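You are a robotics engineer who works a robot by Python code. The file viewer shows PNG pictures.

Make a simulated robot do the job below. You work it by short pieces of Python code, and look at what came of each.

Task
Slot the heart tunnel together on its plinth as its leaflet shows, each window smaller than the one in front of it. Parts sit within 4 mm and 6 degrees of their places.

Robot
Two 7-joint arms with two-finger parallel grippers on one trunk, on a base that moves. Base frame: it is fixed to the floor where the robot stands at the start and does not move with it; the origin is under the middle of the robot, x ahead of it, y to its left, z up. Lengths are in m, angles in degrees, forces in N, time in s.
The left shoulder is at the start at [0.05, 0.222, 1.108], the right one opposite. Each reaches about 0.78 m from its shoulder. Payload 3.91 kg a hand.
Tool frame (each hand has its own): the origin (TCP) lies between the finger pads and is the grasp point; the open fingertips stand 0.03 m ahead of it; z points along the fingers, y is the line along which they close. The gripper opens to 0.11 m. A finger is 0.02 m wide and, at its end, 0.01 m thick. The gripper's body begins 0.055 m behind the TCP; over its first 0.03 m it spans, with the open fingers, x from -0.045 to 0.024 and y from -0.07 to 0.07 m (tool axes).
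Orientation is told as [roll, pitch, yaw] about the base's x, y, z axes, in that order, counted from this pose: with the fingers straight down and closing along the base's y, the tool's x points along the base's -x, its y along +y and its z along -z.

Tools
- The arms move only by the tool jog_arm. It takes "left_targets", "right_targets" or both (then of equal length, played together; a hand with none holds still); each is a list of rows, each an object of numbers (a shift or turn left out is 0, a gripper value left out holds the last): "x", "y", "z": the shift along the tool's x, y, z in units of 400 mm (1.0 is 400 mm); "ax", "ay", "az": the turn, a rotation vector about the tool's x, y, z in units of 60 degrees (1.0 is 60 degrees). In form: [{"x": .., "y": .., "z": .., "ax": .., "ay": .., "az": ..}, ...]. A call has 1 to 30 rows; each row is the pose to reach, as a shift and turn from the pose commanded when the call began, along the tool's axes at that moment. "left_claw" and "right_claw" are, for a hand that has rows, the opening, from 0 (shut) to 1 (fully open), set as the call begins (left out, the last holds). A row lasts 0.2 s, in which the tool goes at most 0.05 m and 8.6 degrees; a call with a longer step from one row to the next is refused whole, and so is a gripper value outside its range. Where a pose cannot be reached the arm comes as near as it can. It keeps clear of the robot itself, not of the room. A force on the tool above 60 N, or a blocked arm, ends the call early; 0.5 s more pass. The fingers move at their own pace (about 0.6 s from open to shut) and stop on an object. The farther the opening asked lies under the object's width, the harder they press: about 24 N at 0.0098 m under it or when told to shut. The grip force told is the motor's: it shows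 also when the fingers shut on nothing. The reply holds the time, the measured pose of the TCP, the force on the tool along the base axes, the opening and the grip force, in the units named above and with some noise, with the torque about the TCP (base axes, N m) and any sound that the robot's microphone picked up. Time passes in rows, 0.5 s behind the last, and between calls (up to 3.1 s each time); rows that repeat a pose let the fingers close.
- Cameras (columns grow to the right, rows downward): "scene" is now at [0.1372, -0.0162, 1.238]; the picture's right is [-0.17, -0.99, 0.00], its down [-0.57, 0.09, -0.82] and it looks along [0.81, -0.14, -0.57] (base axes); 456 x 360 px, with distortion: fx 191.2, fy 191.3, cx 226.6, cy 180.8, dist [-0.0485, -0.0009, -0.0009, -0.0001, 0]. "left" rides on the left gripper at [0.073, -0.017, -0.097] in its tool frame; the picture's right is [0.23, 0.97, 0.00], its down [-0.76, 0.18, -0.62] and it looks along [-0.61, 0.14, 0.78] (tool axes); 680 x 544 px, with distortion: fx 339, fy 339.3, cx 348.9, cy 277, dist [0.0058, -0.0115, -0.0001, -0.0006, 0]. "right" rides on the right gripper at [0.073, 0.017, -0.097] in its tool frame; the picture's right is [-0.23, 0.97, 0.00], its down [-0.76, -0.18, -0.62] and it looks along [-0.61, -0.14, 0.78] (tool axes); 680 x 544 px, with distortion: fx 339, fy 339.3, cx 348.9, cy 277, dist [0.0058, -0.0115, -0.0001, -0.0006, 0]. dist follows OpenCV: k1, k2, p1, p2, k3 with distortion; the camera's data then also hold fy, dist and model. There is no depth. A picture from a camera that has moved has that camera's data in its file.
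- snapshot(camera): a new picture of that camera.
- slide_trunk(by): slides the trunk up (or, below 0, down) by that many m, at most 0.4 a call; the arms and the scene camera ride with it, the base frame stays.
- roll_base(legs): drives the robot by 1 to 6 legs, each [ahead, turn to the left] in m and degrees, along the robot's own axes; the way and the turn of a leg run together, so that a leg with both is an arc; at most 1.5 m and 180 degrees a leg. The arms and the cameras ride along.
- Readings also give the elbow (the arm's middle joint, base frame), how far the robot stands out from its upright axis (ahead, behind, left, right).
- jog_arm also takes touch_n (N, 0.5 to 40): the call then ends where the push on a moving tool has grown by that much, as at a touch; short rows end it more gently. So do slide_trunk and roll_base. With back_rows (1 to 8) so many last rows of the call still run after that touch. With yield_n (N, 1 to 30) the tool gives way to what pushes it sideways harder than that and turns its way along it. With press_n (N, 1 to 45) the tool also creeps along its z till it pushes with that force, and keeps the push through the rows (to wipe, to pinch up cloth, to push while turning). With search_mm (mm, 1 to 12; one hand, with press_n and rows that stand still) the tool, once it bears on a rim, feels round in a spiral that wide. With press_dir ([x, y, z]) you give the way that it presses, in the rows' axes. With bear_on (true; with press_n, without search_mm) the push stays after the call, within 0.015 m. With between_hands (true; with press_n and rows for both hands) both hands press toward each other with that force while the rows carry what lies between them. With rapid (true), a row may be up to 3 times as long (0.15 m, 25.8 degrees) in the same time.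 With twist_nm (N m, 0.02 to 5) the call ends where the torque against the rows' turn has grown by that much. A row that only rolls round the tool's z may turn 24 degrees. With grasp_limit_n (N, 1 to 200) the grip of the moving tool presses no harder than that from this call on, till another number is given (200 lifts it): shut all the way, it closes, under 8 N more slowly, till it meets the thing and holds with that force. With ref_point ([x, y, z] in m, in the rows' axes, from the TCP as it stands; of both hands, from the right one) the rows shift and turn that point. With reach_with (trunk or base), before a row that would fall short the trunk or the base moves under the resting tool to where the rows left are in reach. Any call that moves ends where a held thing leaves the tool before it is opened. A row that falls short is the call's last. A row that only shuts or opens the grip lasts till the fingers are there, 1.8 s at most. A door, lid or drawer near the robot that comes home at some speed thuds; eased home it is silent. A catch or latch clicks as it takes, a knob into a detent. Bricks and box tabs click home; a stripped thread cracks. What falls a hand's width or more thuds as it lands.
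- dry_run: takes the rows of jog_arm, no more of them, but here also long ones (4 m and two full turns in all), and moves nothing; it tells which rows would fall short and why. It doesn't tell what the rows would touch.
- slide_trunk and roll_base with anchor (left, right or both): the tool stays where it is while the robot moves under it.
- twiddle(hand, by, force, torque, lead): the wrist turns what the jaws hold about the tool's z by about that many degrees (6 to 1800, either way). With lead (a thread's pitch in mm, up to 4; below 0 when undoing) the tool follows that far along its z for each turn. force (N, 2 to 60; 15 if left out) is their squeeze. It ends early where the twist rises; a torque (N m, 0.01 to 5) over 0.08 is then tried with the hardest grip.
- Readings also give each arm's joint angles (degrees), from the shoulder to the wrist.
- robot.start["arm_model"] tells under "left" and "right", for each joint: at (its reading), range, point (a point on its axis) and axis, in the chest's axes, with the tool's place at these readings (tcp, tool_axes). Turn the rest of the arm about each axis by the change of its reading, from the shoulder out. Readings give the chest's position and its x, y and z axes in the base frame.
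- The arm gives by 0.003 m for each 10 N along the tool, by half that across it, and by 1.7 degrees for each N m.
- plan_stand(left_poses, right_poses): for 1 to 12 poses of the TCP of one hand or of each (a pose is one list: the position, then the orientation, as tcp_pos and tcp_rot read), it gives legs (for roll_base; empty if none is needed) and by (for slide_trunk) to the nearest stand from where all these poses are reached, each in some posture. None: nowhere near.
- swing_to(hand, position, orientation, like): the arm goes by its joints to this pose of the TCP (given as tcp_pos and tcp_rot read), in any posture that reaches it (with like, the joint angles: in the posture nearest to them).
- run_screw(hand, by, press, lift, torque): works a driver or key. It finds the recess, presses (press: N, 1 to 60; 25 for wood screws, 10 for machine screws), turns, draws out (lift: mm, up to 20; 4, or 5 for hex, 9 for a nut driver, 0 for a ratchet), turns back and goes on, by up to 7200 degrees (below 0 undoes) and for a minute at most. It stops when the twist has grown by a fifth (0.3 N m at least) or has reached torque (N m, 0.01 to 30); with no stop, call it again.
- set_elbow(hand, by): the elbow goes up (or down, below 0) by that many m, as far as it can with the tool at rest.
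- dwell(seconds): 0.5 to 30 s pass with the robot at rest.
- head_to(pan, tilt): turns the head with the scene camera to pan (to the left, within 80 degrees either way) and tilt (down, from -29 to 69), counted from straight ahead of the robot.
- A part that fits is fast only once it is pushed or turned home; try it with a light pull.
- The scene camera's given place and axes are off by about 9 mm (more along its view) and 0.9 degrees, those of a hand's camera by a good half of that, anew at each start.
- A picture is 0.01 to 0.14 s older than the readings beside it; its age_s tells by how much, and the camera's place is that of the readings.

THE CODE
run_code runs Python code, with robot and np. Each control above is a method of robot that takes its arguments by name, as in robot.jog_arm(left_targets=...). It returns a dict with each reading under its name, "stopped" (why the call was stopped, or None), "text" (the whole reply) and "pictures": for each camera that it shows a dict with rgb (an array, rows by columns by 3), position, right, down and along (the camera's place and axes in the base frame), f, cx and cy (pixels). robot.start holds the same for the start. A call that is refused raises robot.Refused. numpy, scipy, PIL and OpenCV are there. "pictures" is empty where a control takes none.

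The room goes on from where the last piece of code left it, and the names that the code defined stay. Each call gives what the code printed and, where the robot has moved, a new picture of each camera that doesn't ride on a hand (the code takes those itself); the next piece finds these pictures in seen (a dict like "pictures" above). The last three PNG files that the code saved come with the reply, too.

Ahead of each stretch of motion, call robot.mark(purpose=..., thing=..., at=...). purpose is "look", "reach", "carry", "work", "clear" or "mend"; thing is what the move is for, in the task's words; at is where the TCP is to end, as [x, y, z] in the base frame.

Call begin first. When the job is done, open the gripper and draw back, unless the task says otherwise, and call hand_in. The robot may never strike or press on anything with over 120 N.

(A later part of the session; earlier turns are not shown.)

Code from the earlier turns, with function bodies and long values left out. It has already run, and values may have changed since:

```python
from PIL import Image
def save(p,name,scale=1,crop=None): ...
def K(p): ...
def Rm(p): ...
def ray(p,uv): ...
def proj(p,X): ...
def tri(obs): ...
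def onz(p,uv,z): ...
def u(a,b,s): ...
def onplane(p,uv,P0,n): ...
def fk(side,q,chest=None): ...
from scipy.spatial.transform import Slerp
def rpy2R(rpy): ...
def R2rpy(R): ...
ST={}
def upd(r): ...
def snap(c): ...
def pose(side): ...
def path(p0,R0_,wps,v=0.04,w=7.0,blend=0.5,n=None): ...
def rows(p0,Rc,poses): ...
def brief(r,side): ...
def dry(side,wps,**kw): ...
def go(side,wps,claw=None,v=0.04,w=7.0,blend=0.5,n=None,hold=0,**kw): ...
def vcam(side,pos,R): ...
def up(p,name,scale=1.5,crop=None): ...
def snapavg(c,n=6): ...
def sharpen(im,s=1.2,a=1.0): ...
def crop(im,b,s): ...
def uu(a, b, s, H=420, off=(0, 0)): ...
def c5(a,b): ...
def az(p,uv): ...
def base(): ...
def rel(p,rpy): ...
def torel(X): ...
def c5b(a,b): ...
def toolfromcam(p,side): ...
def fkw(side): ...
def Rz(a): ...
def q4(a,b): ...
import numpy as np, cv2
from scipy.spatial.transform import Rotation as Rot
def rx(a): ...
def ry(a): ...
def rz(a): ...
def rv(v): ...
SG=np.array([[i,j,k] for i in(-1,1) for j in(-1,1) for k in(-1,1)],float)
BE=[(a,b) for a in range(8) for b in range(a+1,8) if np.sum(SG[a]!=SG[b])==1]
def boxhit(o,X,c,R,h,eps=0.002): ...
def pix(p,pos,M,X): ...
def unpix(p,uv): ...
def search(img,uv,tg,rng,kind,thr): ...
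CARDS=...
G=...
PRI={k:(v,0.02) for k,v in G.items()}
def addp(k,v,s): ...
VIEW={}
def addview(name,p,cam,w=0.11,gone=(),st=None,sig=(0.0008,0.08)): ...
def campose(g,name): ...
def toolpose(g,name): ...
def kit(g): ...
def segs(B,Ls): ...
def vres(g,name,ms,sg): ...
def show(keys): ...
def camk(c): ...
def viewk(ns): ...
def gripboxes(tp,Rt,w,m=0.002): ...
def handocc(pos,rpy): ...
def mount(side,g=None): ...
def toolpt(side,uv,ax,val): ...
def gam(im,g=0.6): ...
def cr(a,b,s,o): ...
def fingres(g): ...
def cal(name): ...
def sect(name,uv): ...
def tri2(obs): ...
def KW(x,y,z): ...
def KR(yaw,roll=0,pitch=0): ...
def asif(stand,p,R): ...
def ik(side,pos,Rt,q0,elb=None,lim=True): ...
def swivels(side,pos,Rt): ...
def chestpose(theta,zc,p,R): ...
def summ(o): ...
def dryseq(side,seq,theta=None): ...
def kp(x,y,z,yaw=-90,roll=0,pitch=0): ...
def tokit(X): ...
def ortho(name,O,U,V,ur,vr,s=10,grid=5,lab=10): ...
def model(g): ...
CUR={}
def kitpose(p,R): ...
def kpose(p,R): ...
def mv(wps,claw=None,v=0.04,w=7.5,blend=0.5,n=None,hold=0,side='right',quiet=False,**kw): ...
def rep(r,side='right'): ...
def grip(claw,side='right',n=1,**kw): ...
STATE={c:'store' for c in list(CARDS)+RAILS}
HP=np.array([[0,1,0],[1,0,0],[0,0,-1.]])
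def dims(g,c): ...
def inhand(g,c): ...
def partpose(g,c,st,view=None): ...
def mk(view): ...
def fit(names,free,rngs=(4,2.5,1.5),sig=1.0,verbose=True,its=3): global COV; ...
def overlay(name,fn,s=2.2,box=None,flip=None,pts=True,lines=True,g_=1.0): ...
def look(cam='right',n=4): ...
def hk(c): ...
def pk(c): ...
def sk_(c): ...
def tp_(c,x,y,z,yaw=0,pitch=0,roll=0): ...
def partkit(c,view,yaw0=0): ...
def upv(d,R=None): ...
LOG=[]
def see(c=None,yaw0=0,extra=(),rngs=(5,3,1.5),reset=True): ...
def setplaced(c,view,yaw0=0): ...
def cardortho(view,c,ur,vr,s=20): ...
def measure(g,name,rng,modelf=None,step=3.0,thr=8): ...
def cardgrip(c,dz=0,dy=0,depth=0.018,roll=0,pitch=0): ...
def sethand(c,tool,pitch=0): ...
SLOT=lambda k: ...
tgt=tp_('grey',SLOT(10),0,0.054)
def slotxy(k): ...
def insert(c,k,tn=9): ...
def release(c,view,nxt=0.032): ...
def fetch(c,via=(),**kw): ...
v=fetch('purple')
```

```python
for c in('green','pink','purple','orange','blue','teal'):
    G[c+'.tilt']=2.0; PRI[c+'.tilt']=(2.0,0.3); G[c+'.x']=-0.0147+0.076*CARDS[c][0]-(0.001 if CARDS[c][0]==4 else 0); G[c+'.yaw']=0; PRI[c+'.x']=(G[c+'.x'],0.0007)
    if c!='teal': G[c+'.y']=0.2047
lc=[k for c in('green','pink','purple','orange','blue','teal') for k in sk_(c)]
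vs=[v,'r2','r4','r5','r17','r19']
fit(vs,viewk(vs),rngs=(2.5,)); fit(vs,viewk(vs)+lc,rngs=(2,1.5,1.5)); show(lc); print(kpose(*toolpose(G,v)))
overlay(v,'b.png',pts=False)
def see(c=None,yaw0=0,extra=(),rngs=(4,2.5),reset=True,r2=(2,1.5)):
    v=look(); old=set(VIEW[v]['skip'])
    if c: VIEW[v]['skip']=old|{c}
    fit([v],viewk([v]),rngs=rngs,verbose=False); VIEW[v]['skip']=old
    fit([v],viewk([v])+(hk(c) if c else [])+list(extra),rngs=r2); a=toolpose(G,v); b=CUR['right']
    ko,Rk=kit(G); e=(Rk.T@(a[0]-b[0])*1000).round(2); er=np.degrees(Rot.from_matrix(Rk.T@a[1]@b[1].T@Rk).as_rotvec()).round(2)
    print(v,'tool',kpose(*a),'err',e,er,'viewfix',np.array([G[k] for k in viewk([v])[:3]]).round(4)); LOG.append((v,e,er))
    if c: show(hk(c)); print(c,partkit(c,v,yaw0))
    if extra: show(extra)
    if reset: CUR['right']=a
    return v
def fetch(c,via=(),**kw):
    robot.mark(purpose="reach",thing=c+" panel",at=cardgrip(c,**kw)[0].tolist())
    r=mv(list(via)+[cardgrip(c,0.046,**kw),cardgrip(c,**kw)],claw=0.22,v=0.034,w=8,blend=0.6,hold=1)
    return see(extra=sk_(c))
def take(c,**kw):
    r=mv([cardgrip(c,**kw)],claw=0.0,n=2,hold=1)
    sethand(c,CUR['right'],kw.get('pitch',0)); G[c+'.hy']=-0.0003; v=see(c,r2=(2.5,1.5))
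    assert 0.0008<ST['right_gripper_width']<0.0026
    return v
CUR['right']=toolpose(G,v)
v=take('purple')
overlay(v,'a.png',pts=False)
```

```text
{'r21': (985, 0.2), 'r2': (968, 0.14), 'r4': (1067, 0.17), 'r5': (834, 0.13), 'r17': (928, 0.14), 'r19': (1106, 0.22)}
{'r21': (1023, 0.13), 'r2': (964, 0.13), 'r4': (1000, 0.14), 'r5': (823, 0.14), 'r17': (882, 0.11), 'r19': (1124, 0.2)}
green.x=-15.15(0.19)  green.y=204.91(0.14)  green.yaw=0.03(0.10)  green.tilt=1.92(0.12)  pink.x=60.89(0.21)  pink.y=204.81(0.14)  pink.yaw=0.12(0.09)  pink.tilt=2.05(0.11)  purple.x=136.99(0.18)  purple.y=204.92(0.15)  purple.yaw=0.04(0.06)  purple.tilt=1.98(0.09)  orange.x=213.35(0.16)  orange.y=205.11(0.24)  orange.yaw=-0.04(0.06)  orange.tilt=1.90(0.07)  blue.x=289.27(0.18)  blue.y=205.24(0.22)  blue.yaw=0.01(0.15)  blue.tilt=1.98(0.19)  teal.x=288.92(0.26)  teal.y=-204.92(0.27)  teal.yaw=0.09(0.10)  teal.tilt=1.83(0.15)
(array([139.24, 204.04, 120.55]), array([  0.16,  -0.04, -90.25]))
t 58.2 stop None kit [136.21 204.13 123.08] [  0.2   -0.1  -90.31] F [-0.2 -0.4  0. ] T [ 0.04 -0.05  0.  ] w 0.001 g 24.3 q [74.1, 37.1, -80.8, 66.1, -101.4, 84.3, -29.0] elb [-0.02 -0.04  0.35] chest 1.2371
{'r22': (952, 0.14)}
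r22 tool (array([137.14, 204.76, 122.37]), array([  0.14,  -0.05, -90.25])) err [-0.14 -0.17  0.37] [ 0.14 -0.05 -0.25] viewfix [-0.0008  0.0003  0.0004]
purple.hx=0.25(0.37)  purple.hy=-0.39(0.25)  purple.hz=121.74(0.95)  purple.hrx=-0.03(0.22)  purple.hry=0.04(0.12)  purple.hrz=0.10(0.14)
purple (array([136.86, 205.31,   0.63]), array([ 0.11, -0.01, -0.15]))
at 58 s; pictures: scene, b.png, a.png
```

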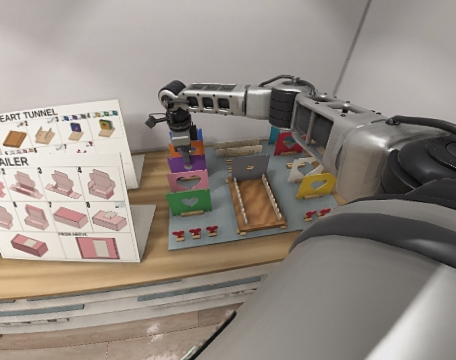

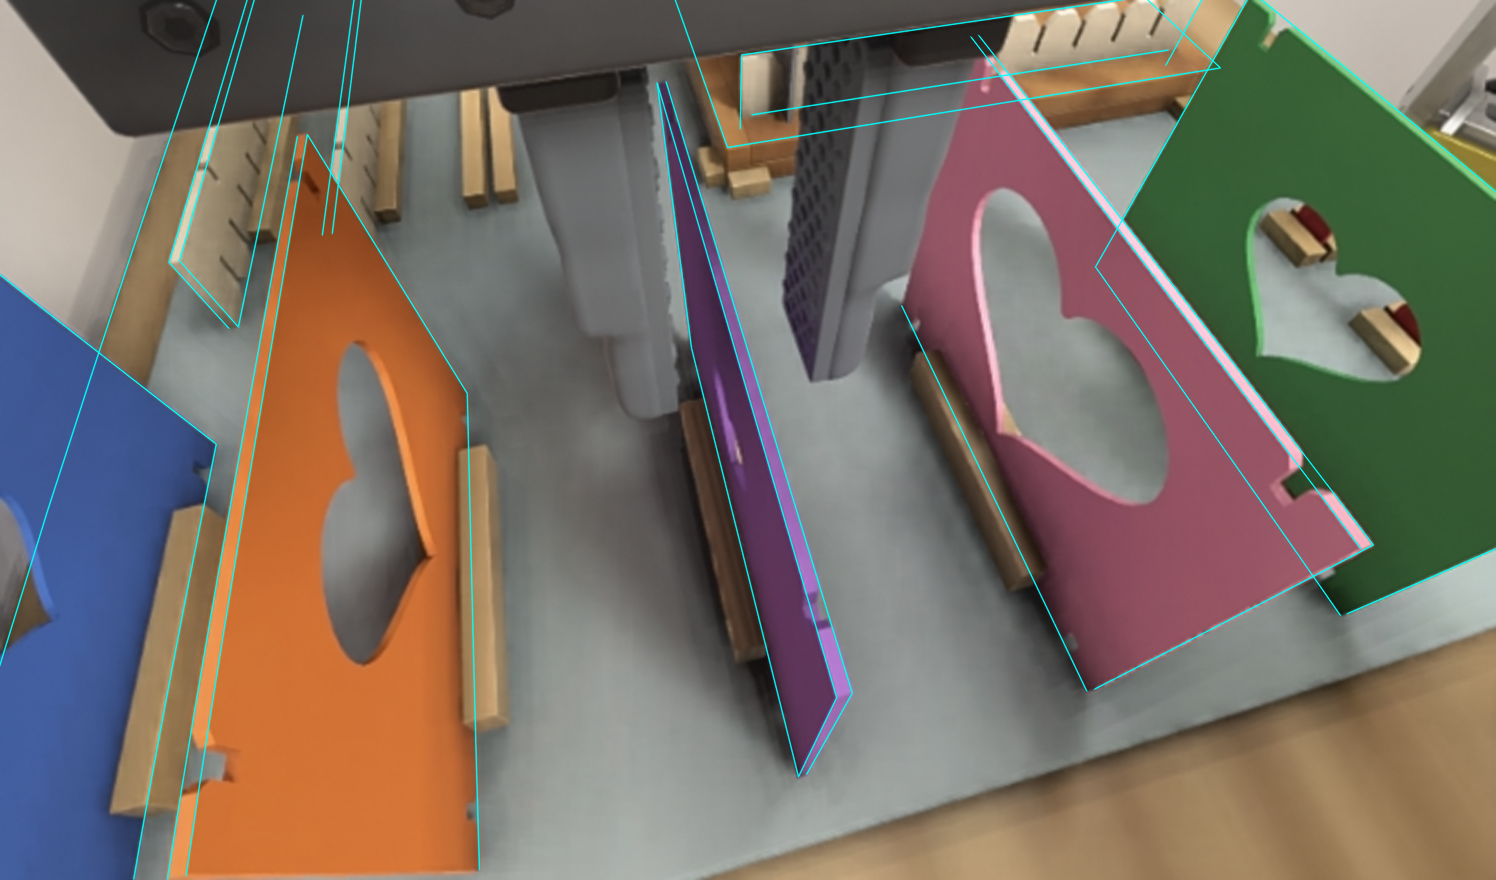

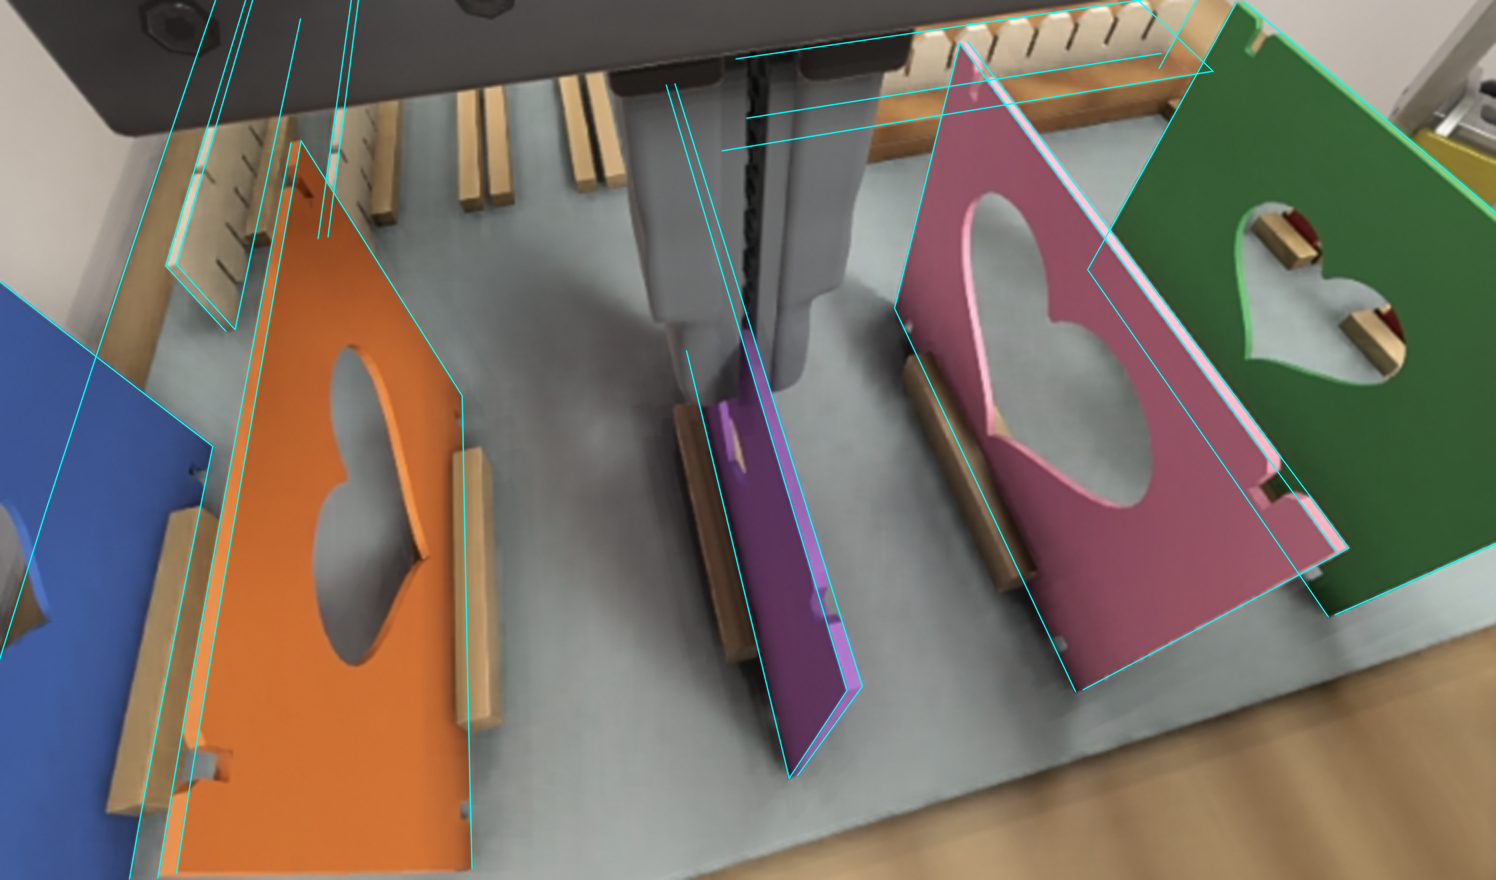

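```python
def boxdist(X,c,R,h): 
    d=np.abs((X-c)@R)-h; return np.linalg.norm(np.maximum(d,0),axis=1)+np.minimum(d.max(1),0)
def boxpts(c,R,h,st=0.006):
    ax=[np.linspace(-a,a,max(2,int(2*a/st)+1)) for a in h]; g=np.stack(np.meshgrid(*ax,indexing='ij'),-1).reshape(-1,3)
    g=g[(np.abs(g)>=h-1e-9).any(1)]; return c+g@R.T
def obstacles(but=()):
    ko,Rk=kit(G); O={}
    for c,st in STATE.items():
        if c in but or st=='held': continue
        p,R=partpose(G,c,st); d=dims(G,c); O[c]=(p+R@np.array([0,0,d[2]/2]),R,d/2)
    O['plinth']=(KW(0,0,.01),Rk,np.array([.108,.07,.01]))
    O['wall']=(KW(.40,0,.3),Rk,np.array([.05,1,.6])); O['rwall']=(KW(0,-.475,.3),Rk,np.array([1,.05,.6]))
    Rm_=Rk@rz(-9)@ry(30); O['mailer']=(KW(-.071,.343,.125)+Rm_@np.array([0,.205,0]),Rm_,np.array([.004,.205,.15]))
    O['leaflet']=(KW(.2,.57,.125),Rk,np.array([.09,.205,.13]))
    if 'heart1' not in STATE:
        for s in(1,-1): O['hearts%d'%s]=(KW(-.085,s*.205,.022),Rk,np.array([.012,.068,.022]))
    return O
def clear(wps,held=None,w_open=0.003,start=None,skip0=0.0,**kw):
    p0,Rc=start or CUR['right']; ps=[(p0,Rc)]+path(p0,Rc,wps,**kw); fine=[]
    for a,b in zip(ps[:-1],ps[1:]):
        sl=Slerp([0,1],Rot.from_matrix([a[1],b[1]]))
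        fine+=[(a[0]+(b[0]-a[0])*t,sl(t).as_matrix()) for t in np.linspace(0.1,1,10)]
    I=np.eye(3); parts={'fing':np.vstack([boxpts(*b,0.004) for b in gripboxes(np.zeros(3),I,w_open,0)[1:]]),
      'body':np.vstack([boxpts(np.array([-.01,0,-.085]),I,np.array([.035,.056,.03]),.01),boxpts(np.array([0,0,-.17]),I,np.array([.048,.048,.06]),.012)]),
      'cam':boxpts(np.array([.085,.019,-.107]),I,np.array([.028,.026,.032]),.01)}
    if held:
        h,Rh=inhand(G,held); d=dims(G,held); parts['part']=boxpts(h+Rh@np.array([0,0,d[2]/2]),Rh,d/2,0.005)
    O=obstacles(); res={}
    for i,(p,R) in enumerate(fine):
        for pn,X in parts.items():
            Xw=p+X@R.T
            for on,b in O.items():
                d=boxdist(Xw,*b).min()
                if d<res.get((pn,on),(0.025,))[0]: res[(pn,on)]=(round(float(d),4),i//10)
    print(len(ps)-1,'rows; near:',{a+'-'+b:(round(d*1000,1),i) for (a,b),(d,i) in sorted(res.items(),key=lambda x:x[1])})
c='purple';x,y,yw=slotxy(9)
wps=[tp_(c,.137,.205,.13),tp_(c,.11,.17,.15),tp_(c,x-.003,.02,.15),tp_(c,x-.001,y,.11,yw),tp_(c,x,y,.054,yw)]
clear(wps,c,v=0.034,blend=0.7)
```

```text
15 rows; near: {'part-rail1': (7.7, 14), 'part-rail2': (7.8, 14), 'part-grey': (14.9, 14), 'fing-grey': (15.8, 14)}
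at 58 s; pictures: none, as the robot has not moved
```

```python
def placedkeys(): return [k for c_,s in STATE.items() if s=='placed' and c_ in CARDS for k in(c_+'.pry',)]
def carry(c,k,wps,v_=0.034):
    x,y,yw=slotxy(k)
    robot.mark(purpose="carry",thing=c+" panel",at=tp_(c,x,y,0.020,yw)[0].tolist())
    r=mv(wps,v=v_,blend=0.7,hold=1)
    return see(c,extra=placedkeys()+['rail1.px','rail2.px'])
def home(c,k,view):
    x,y,yw=slotxy(k); p,a=partkit(c,view)
    assert abs(p[0]-x*1000)<3.5 and abs(p[1]-y*1000)<3.5 and np.abs(a).max()<1.6,(p,a)
    r=insert(c,k); return see(c)
v=carry('purple',9,wps)
overlay(v,'b.png',pts=False)
v=home('purple',9,v)
overlay(v,'a.png',pts=False,lines=False)
```

```text
t 61.6 stop None kit [ 63.41  -0.46 176.58] [ -0.3    0.1  -89.41] F [-0.7  0.4 -0.8] T [ 0.01 -0.02  0.02] w 0.001 g 23.8 q [72.0, 80.4, -78.6, 107.1, -94.7, 85.2, -31.8] elb [-0.1  -0.23  0.4 ] chest 1.2387
{'r23': (1316, 0.22)}
r23 tool (array([ 64.47,  -1.2 , 176.2 ]), array([ -0.32,   0.15, -89.46])) err [ 0.97 -1.03  0.46] [-0.35  0.2   0.29] viewfix [-0.0007  0.0003  0.0001]
purple.hx=0.12(0.37)  purple.hy=-0.48(0.13)  purple.hz=121.69(0.96)  purple.hrx=-0.10(0.22)  purple.hry=0.06(0.07)  purple.hrz=0.05(0.12)
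purple (array([63.66, -1.77, 54.5 ]), array([-0.42,  0.21,  0.6 ]))
grey.pry=0.23(0.07)  rail1.px=-0.35(0.13)  rail2.px=0.70(0.40)
t 64.0 stop stopped in row 9 (right hand): the force on the tool changed by as much as was asked; the commanded pose now lies on the row's line, as far along as the tool got kit [ 62.34   0.19 150.68] [  0.1    0.   -89.41] F [ 0.3 -0.2  0. ] T [-0.01 -0.02  0.02] w 0.001 g 23.7 q [68.7, 79.5, -79.9, 106.4, -96.6, 80.6, -31.4] elb [-0.1  -0.23  0.39] chest 1.2386
    ["stopped in row 9 (right hand): the force on the tool changed by as much as was asked; the commanded pose now lies on the row's line, as far along as the tool got"]
{'r24': (1002, 0.23)}
r24 tool (array([ 63.09,   1.42, 149.05]), array([  0.28,  -0.07, -89.42])) err [ 0.76  1.23 -1.62] [ 0.18 -0.07 -0.01] viewfix [-0.0014 -0.0006  0.0014]
purple.hx=0.18(0.30)  purple.hy=-0.47(0.13)  purple.hz=121.64(0.96)  purple.hrx=-0.07(0.18)  purple.hry=0.06(0.07)  purple.hrz=0.02(0.12)
purple (array([62.76,  2.19, 27.42]), array([ 0.22, -0.01,  0.59]))
at 64 s; pictures: scene, b.png, a.png
```

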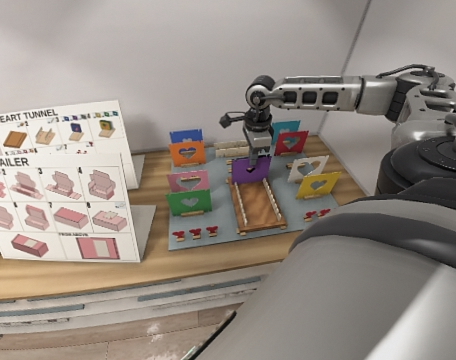

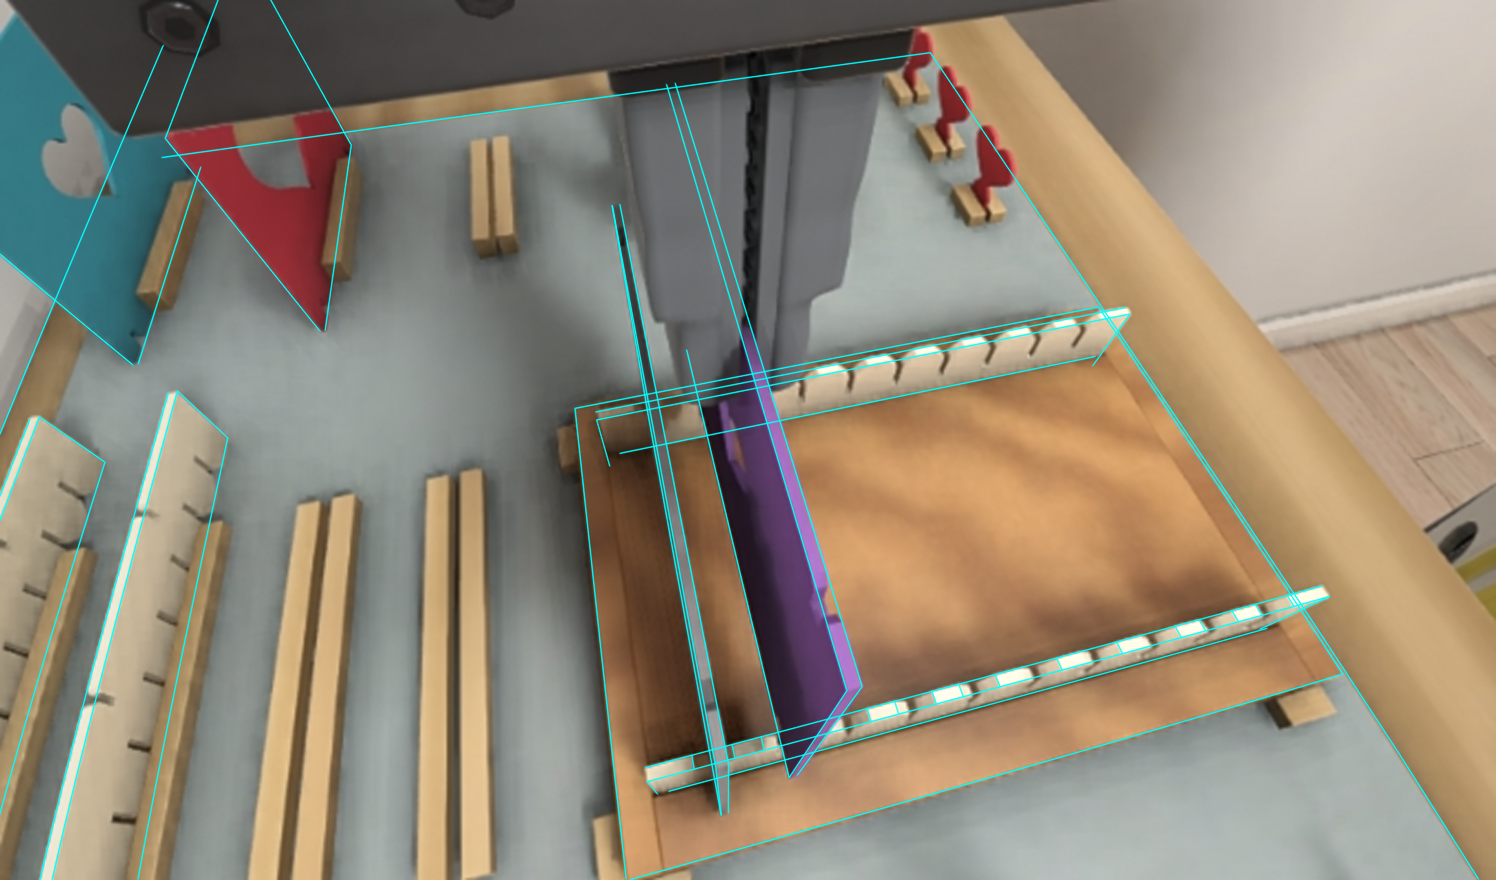

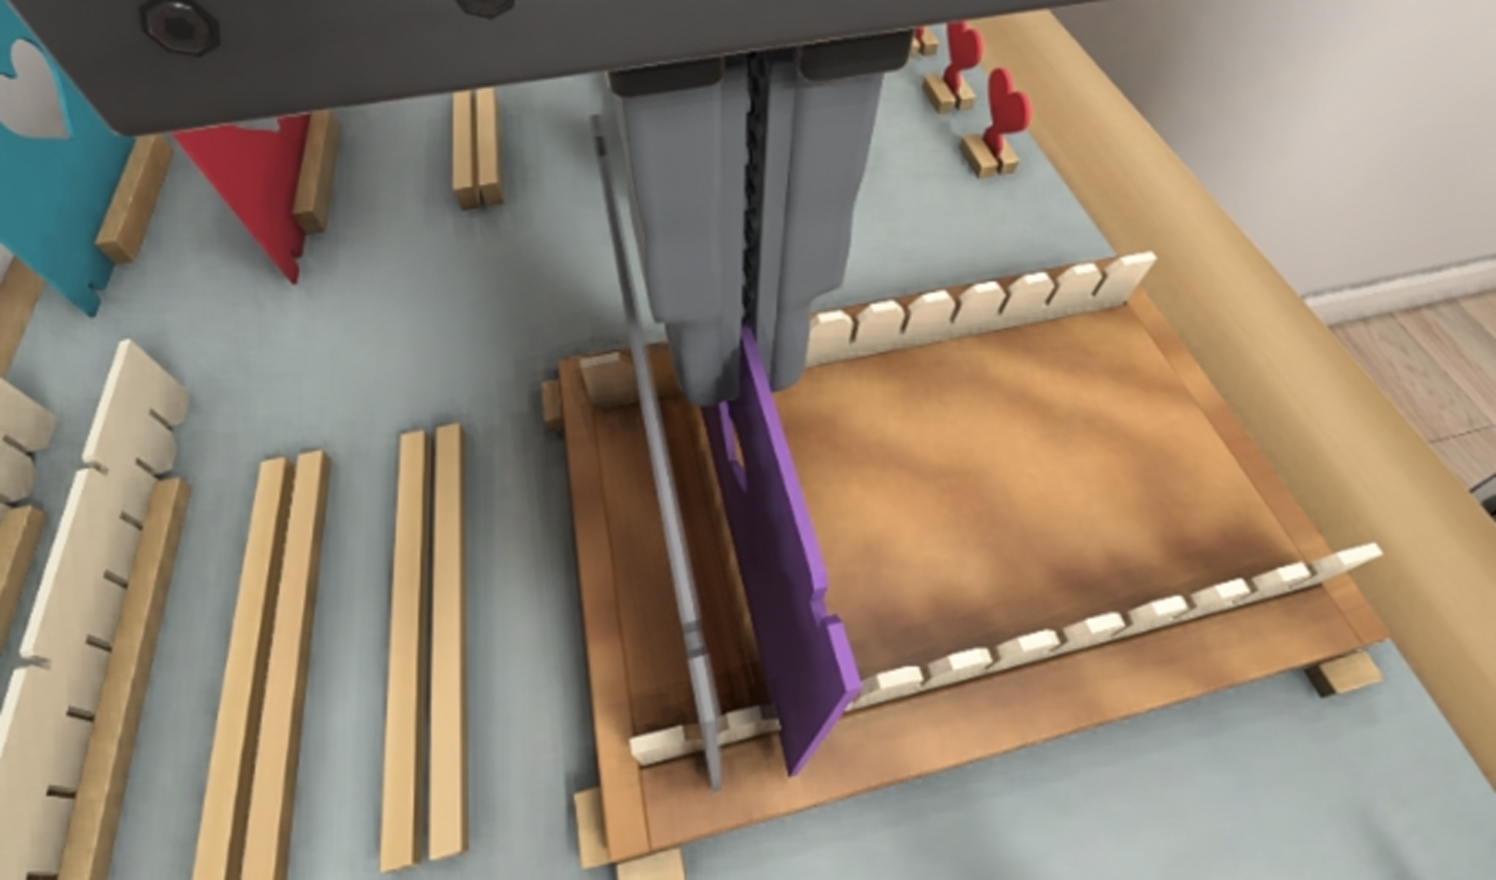

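```python
x,y,yw=slotxy(9)
robot.mark(purpose="mend",thing="purple panel",at=tp_('purple',x,y,0.020,yw)[0].tolist())
r=mv([tp_('purple',x,y+.0005,0.0282,yw,roll=0.1),tp_('purple',x,y+.0005,0.016,yw,roll=0.1)],v=0.003,blend=0.2,touch_n=9)
v=see('purple')
overlay(v,'a.png',pts=False,lines=False)
```

```text
t 66.4 stop stopped in row 7 (right hand): the force on the tool changed by as much as was asked; the commanded pose now lies on the row's line, as far along as the tool got kit [ 63.34   0.14 141.98] [  0.3    0.1  -89.91] F [ 0.1 -1.1  0.6] T [-0.03  0.02  0.  ] w 0.001 g 24.2 q [67.7, 79.5, -80.2, 106.1, -97.2, 79.4, -31.0] elb [-0.1  -0.23  0.39] chest 1.2386
    ["stopped in row 7 (right hand): the force on the tool changed by as much as was asked; the commanded pose now lies on the row's line, as far along as the tool got"]
{'r25': (1105, 0.21)}
r25 tool (array([ 63.05,  -0.01, 141.3 ]), array([  0.28,  -0.01, -89.94])) err [-0.29 -0.15 -0.67] [-0.02 -0.11 -0.03] viewfix [-0.0001 -0.0002 -0.0009]
purple.hx=0.10(0.32)  purple.hy=-0.61(0.25)  purple.hz=121.63(0.96)  purple.hrx=-0.10(0.20)  purple.hry=0.15(0.12)  purple.hrz=0.06(0.14)
purple (array([62.46,  0.69, 19.68]), array([0.18, 0.14, 0.12]))
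at 66 s; pictures: scene, a.png
```

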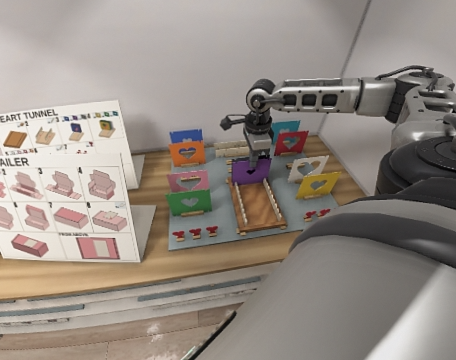

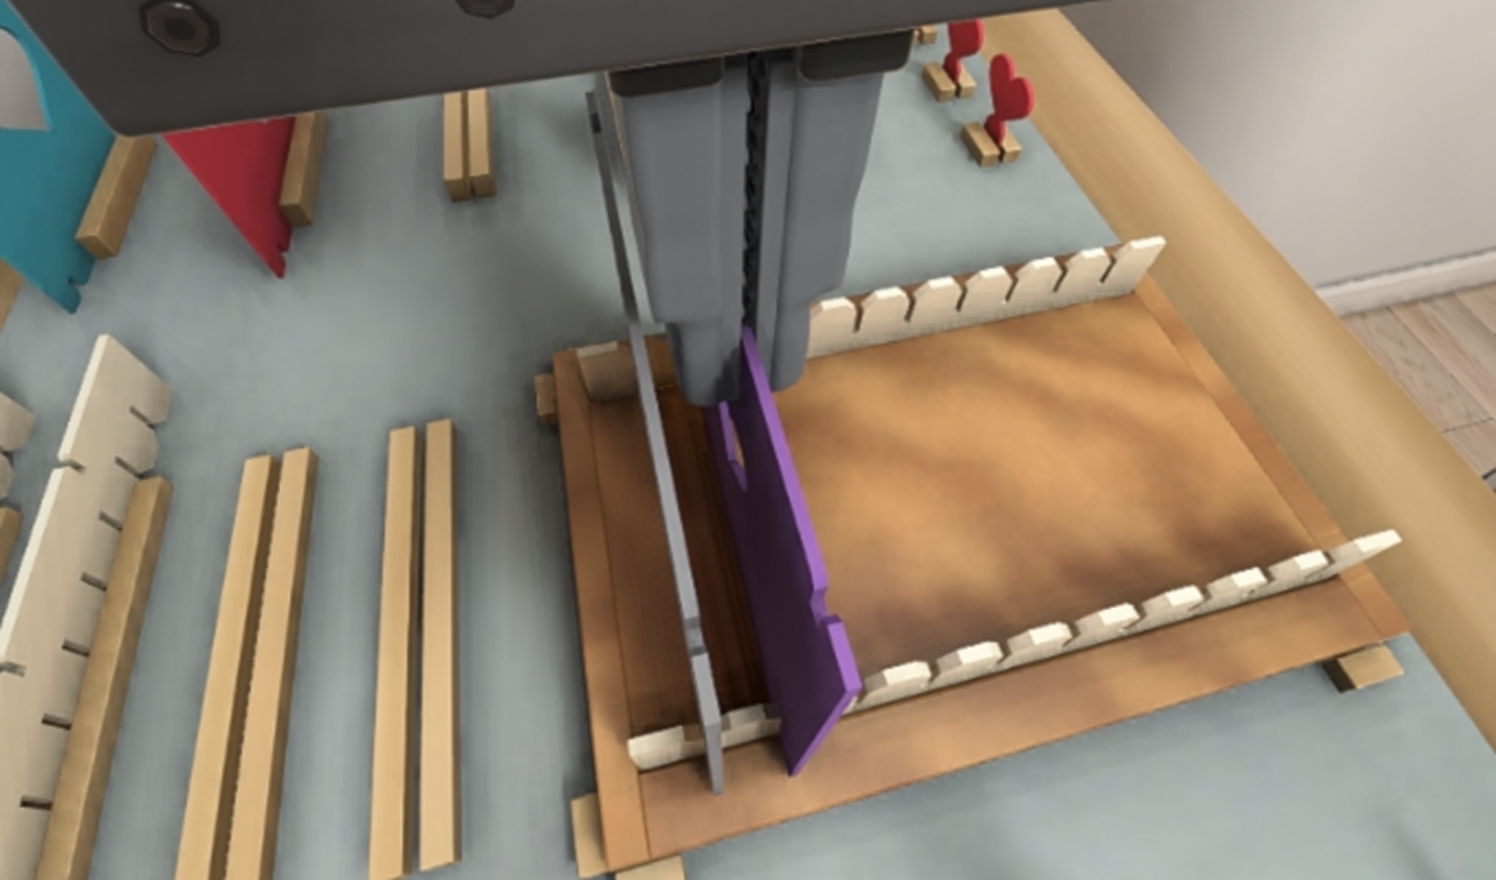

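```python
ims=[]
for n in('r17','r18','r4'):
    pos,M=campose(G,n); p=VIEW[n]['p']; c0=pix(p,pos,M,KW(.34,-.41,0))[0].astype(int)
    b=(max(c0[0]-35,0),max(c0[1]-25,0),min(c0[0]+35,680),c0[1]+55)
    im=p['rgb'][b[1]:b[3],b[0]:b[2]].astype(float); im=np.clip((im-im.mean())*3+128,0,255).astype(np.uint8)
    im=cv2.resize(im,None,fx=7,fy=7,interpolation=cv2.INTER_CUBIC)
    for (wx,wy),col in(((.345,-.421),(255,0,0)),((.355,-.43),(0,255,0)),((.365,-.438),(0,0,255))):
        o,Rk=kit(G); Rt=Rk@rz(G['tyaw'])
        for z in(-0.03,0.0,0.03,0.06):
            q=(pix(p,pos,M,o+Rt@np.array([wx,wy,z]))[0]-b[:2]+.5)*7-.5; cv2.circle(im,(int(q[0]),int(q[1])),2,col,-1)
    ims.append(im); print(n,b)
Image.fromarray(np.hstack(ims)).save('a.png')
seq=[kp(.2,.19,.19),cardgrip('blue',.046,pitch=-1.7),cardgrip('blue',pitch=-1.7),cardgrip('blue',.02,pitch=-1.7),kp(.265,.12,.19),kp(.24,.05,.26),kp(.045,0,.275),kp(.045,0,.14),kp(.045,0,.2)]
for th in(52,55,58): dryseq('right',seq,th)
for th in(52,55,58):
  for roll in(-15,-20,-25):
    print(th,roll,end=' ');dryseq('right',[kp(.045,0,.2),cardgrip('teal',.046,pitch=-1.7,roll=roll),cardgrip('teal',pitch=-1.7,roll=roll),cardgrip('teal',.03,pitch=-1.7,roll=roll),kp(.26,-.1,.19,-90,roll),kp(.22,-.02,.27,-90,roll),kp(.027,0,.275,-90,roll),kp(.027,0,.14,-90,roll)],th)
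```

```text
r17 (np.int64(571), np.int64(302), np.int64(641), np.int64(382))
r18 (np.int64(577), np.int64(300), np.int64(647), np.int64(380))
r4 (np.int64(199), np.int64(317), np.int64(269), np.int64(397))
every row is in reach
every row is in reach
every row is in reach
52 -15 every row is in reach
52 -20 every row is in reach
52 -25 every row is in reach
55 -15 every row is in reach
55 -20 every row is in reach
55 -25 every row is in reach
58 -15 every row is in reach
58 -20 every row is in reach
58 -25 every row is in reach
at 66 s; pictures: scene, a.png
```

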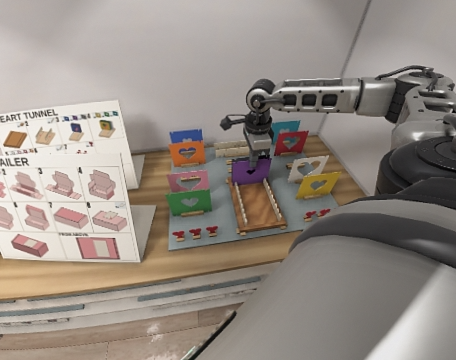

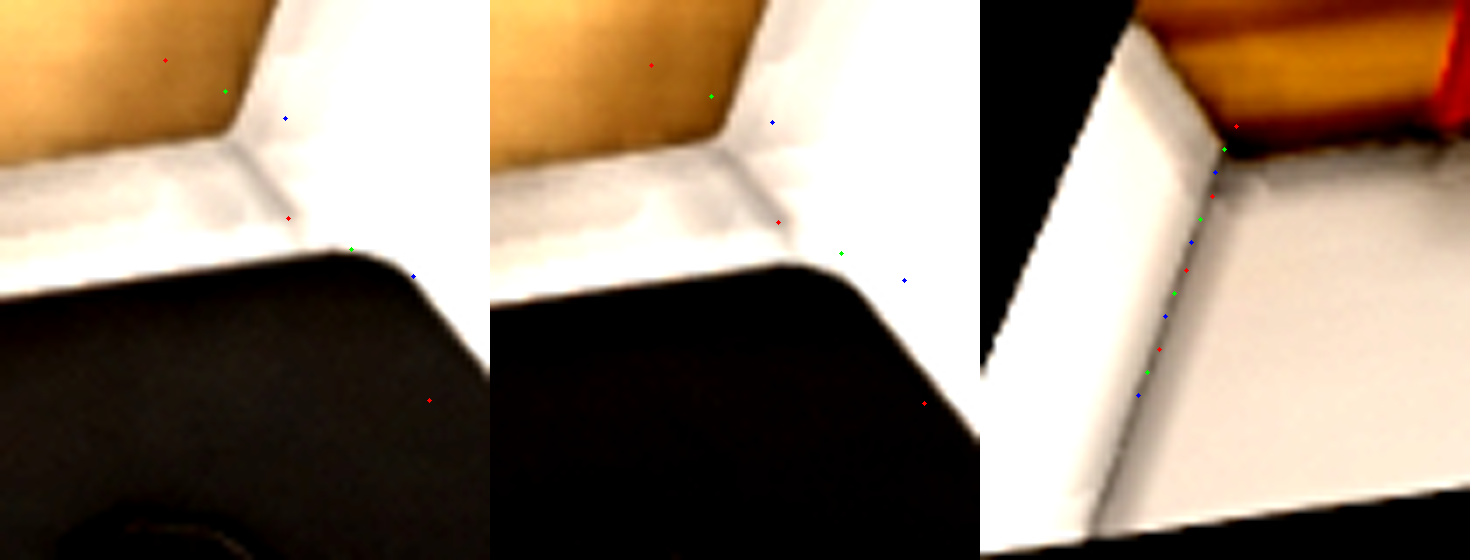

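```python
def drawbox(im,name,c,R,h,s,box,col):
    pos,M=campose(G,name); V=c+(SG*h)@R.T
    for a,b in BE:
        q=(pix(VIEW[name]['p'],pos,M,V[a]+np.linspace(0,1,6)[:,None]*(V[b]-V[a]))-box[:2]+.5)*s-.5
        cv2.polylines(im,[(q*16).astype(np.int32)],False,col,1,cv2.LINE_AA,4)
ims=[]
for n,hv,box in(('s0','r0',(265,0,420,180)),('s0','l0',(0,0,155,180))):
    im=crop(gam(VIEW[n]['p']['rgb'],.8),box,5); tp,Rt=toolpose(G,hv)
    drawbox(im,n,tp+Rt@np.array([0,0,-.0625]),Rt,np.array([.022,.055,.0075]),5,np.array(box),(255,0,0))
    drawbox(im,n,tp+Rt@np.array([-.010,0,-.085]),Rt,np.array([.034,.055,.015]),5,np.array(box),(0,255,0))
    ims.append(im)
Image.fromarray(np.hstack(ims)).save('a.png')
n='s2';box=(190,20,340,240);im=crop(gam(VIEW[n]['p']['rgb'],.8),box,5); tp,Rt=toolpose(G,'l0')
drawbox(im,n,tp+Rt@np.array([0,0,-.0625]),Rt,np.array([.022,.055,.0075]),5,np.array(box),(255,0,0))
drawbox(im,n,tp+Rt@np.array([-.010,0,-.085]),Rt,np.array([.034,.055,.015]),5,np.array(box),(0,255,0))
drawbox(im,n,tp+Rt@np.array([0,0,-.19]),Rt,np.array([.0,.055,.04]),5,np.array(box),(0,255,255))
Image.fromarray(im).save('b.png')
```

```text
at 66 s; pictures: a.png, b.png
```

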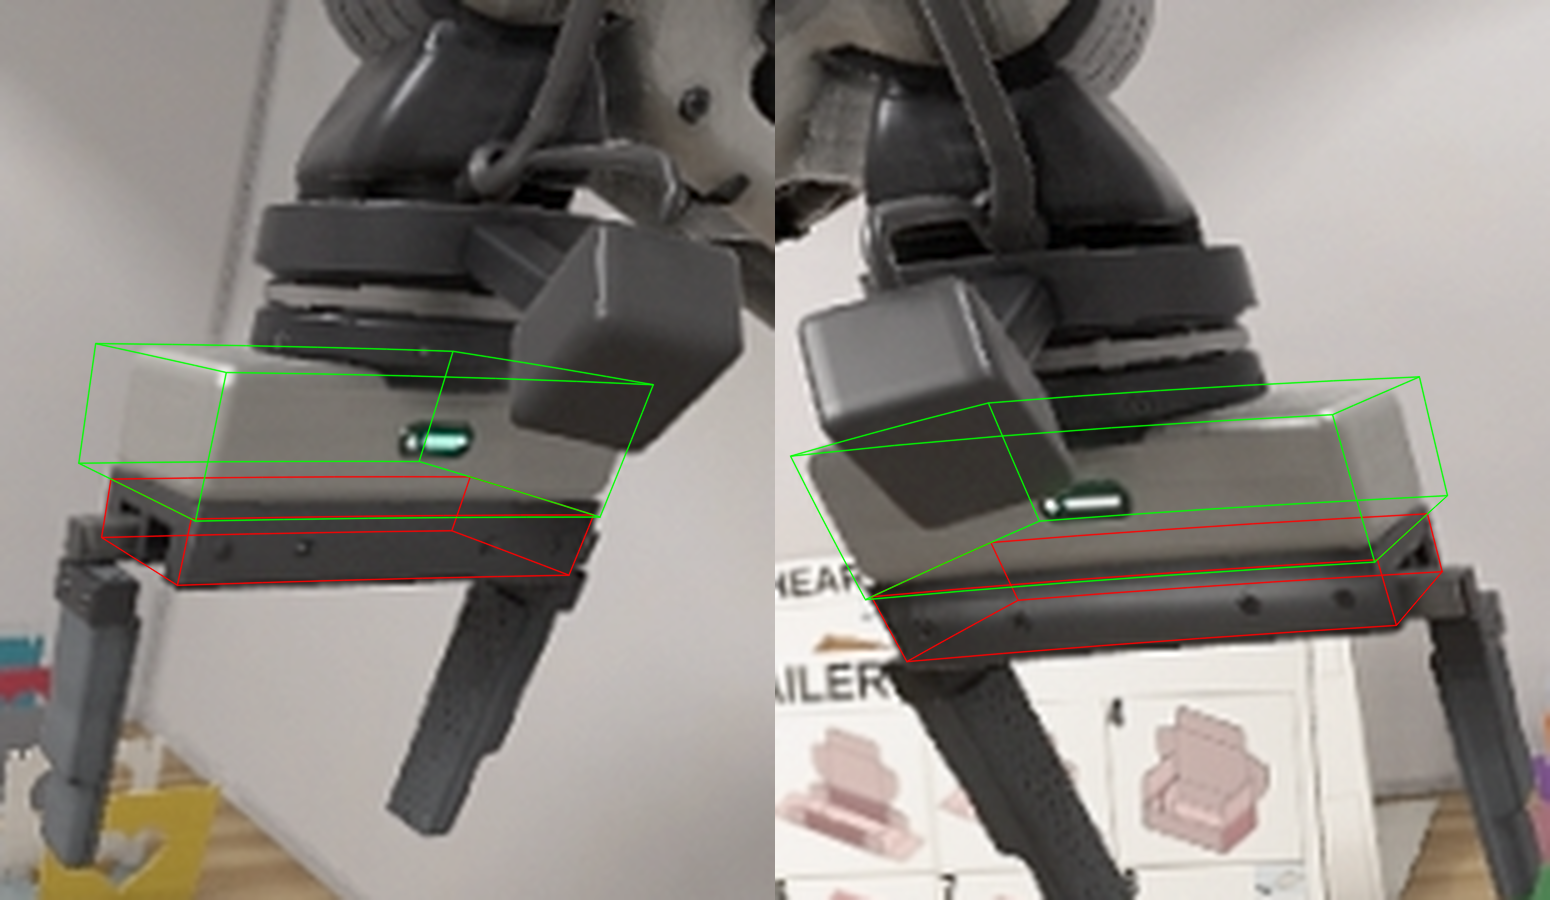

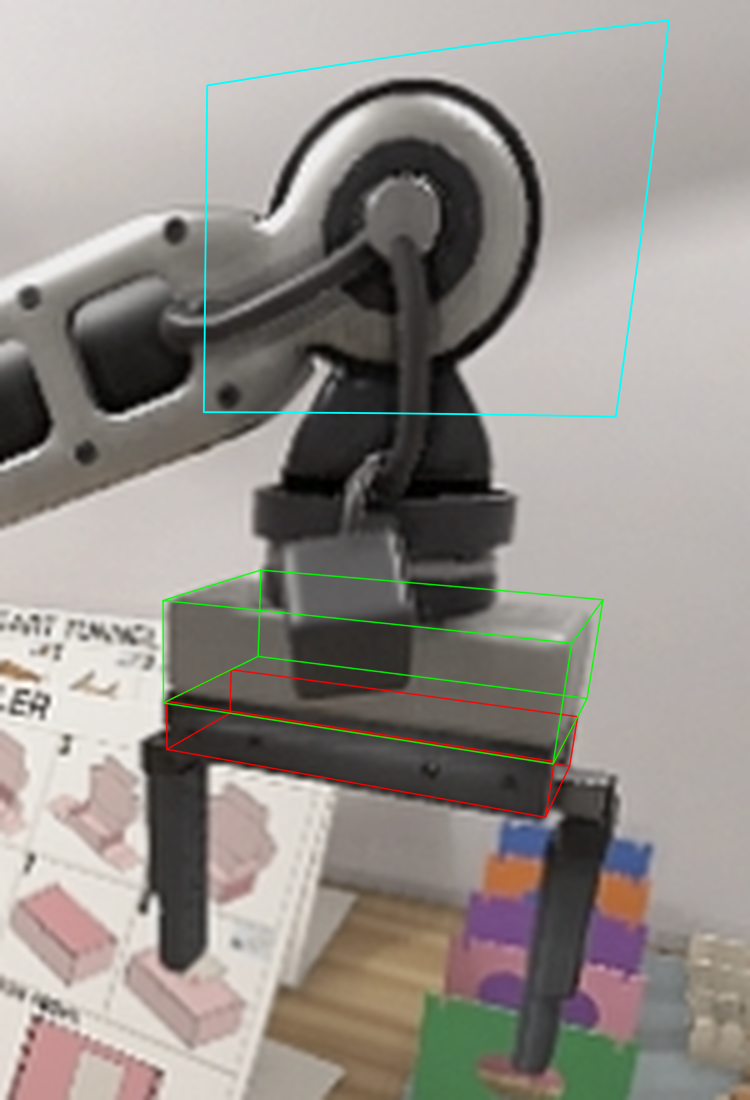

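```python
PRI['wx']=(0.346,0.002); G['wx']=0.346; G['wy']=-0.422
def obstacles(but=()):
    ko,Rk=kit(G); O={}
    for c,st in STATE.items():
        if c in but or st=='held': continue
        p,R=partpose(G,c,st); d=dims(G,c); O[c]=(p+R@np.array([0,0,d[2]/2]),R,d/2)
    O['plinth']=(KW(0,0,.01),Rk,np.array([.108,.07,.01]))
    O['wall']=(KW(.395,0,.3),Rk,np.array([.05,1,.6])); O['rwall']=(KW(0,-.47,.3),Rk,np.array([1,.05,.6]))
    Rm_=Rk@rz(-9)@ry(30); O['mailer']=(KW(-.071,.343,.125)+Rm_@np.array([0,.205,0]),Rm_,np.array([.004,.205,.15]))
    O['leaflet']=(KW(.2,.57,.125),Rk,np.array([.09,.205,.13]))
    if 'heart1' not in STATE:
        for s in(1,-1): O['hearts%d'%s]=(KW(-.085,s*.205,.022),Rk,np.array([.012,.068,.022]))
    return O
def clear(wps,held=None,w_open=0.003,start=None,**kw):
    p0,Rc=start or CUR['right']; ps=[(p0,Rc)]+path(p0,Rc,wps,**kw); fine=[]
    for a,b in zip(ps[:-1],ps[1:]):
        sl=Slerp([0,1],Rot.from_matrix([a[1],b[1]]))
        fine+=[(a[0]+(b[0]-a[0])*t,sl(t).as_matrix()) for t in np.linspace(0.1,1,10)]
    I=np.eye(3); parts={'fing':np.vstack([boxpts(*b,0.004) for b in gripboxes(np.zeros(3),I,w_open,0)[1:]]),
      'body':np.vstack([boxpts(np.array([0,0,-.078]),I,np.array([.025,.055,.023]),.01),boxpts(np.array([0,0,-.16]),I,np.array([.04,.04,.065]),.012)]),
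      'cam':boxpts(np.array([.083,.019,-.105]),I,np.array([.024,.018,.026]),.01)}
    if held:
        h,Rh=inhand(G,held); d=dims(G,held); parts['part']=boxpts(h+Rh@np.array([0,0,d[2]/2]),Rh,d/2,0.005)
    O=obstacles(); res={}
    for i,(p,R) in enumerate(fine):
        for pn,X in parts.items():
            Xw=p+X@R.T
            for on,b in O.items():
                d=boxdist(Xw,*b).min()
                if d<res.get((pn,on),(0.025,))[0]: res[(pn,on)]=(round(float(d),4),i//10)
    print(len(ps)-1,'rows; near:',{a+'-'+b:(round(d*1000,1),i) for (a,b),(d,i) in sorted(res.items(),key=lambda x:x[1])})
def turned(pp,deg):
    t,_=base(); return t+rz(deg)@(pp[0]-t),rz(deg)@pp[1]
def turn(deg):
    r=upd(robot.roll_base(legs=[[0,deg]])); rep(r); print(r['robot x, y, heading'],r['stands out']); CUR['right']=pose('right'); return r
setplaced('purple',v)
pre=turned(kp(.205,.18,.185),-23)
robot.mark(purpose="clear",thing="purple panel",at=upv(.035)[0].tolist())
r=grip(0.065)
robot.mark(purpose="reach",thing="blue panel",at=cardgrip('blue',pitch=-1.8)[0].tolist())
r=mv([upv(0.042),pre],v=0.034,blend=0.5)
r=turn(23)
v=see(extra=placedkeys()+sk_('blue'),rngs=(6,3,2))
overlay(v,'a.png',pts=False)
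```

```text
t 67.0 stop None kit [ 63.34   0.14 141.98] [  0.3    0.1  -89.91] F [0.3 0.2 0.1] T [ 0.01  0.01 -0.01] w 0.0078 g 0.0 q [67.7, 79.5, -80.2, 106.1, -97.2, 79.4, -31.0] elb [-0.1  -0.23  0.39] chest 1.2387
t 68.7 stop None kit [171.44 -85.67 185.18] [   0.22    0.02 -112.71] F [ 0.5 -0.3 -0.1] T [-0.01  0.    0.  ] w 0.0078 g 0.0 q [72.0, 75.8, -73.7, 75.2, -93.8, 87.7, -36.3] elb [-0.09 -0.22  0.39] chest 1.2387
t 70.5 stop None kit [206.16 183.92 185.98] [ -0.1   -0.   -89.51] F [ 0.3  0.1 -0.6] T [ 0.01 -0.    0.  ] w 0.0078 g 0.0 q [71.9, 76.0, -73.7, 75.5, -93.9, 87.6, -36.1] elb [ 0.02 -0.04  0.39] chest 1.2387
[0.1756, 0.0045, 58.2] [0.521, 0.293, 0.516, 0.591]
{'r26': (925, 0.14)}
r26 tool (array([207.58, 183.76, 184.78]), array([  0.03,   0.04, -89.58])) err [ 1.42 -0.16 -1.2 ] [ 0.13  0.04 -0.07] viewfix [0.0004 0.0002 0.0008]
purple.pry=0.50(0.31)  grey.pry=0.38(0.16)  blue.x=289.16(0.22)  blue.y=204.90(0.33)  blue.yaw=-0.04(0.09)  blue.tilt=2.15(0.11)
at 70 s; pictures: scene, a.png
```

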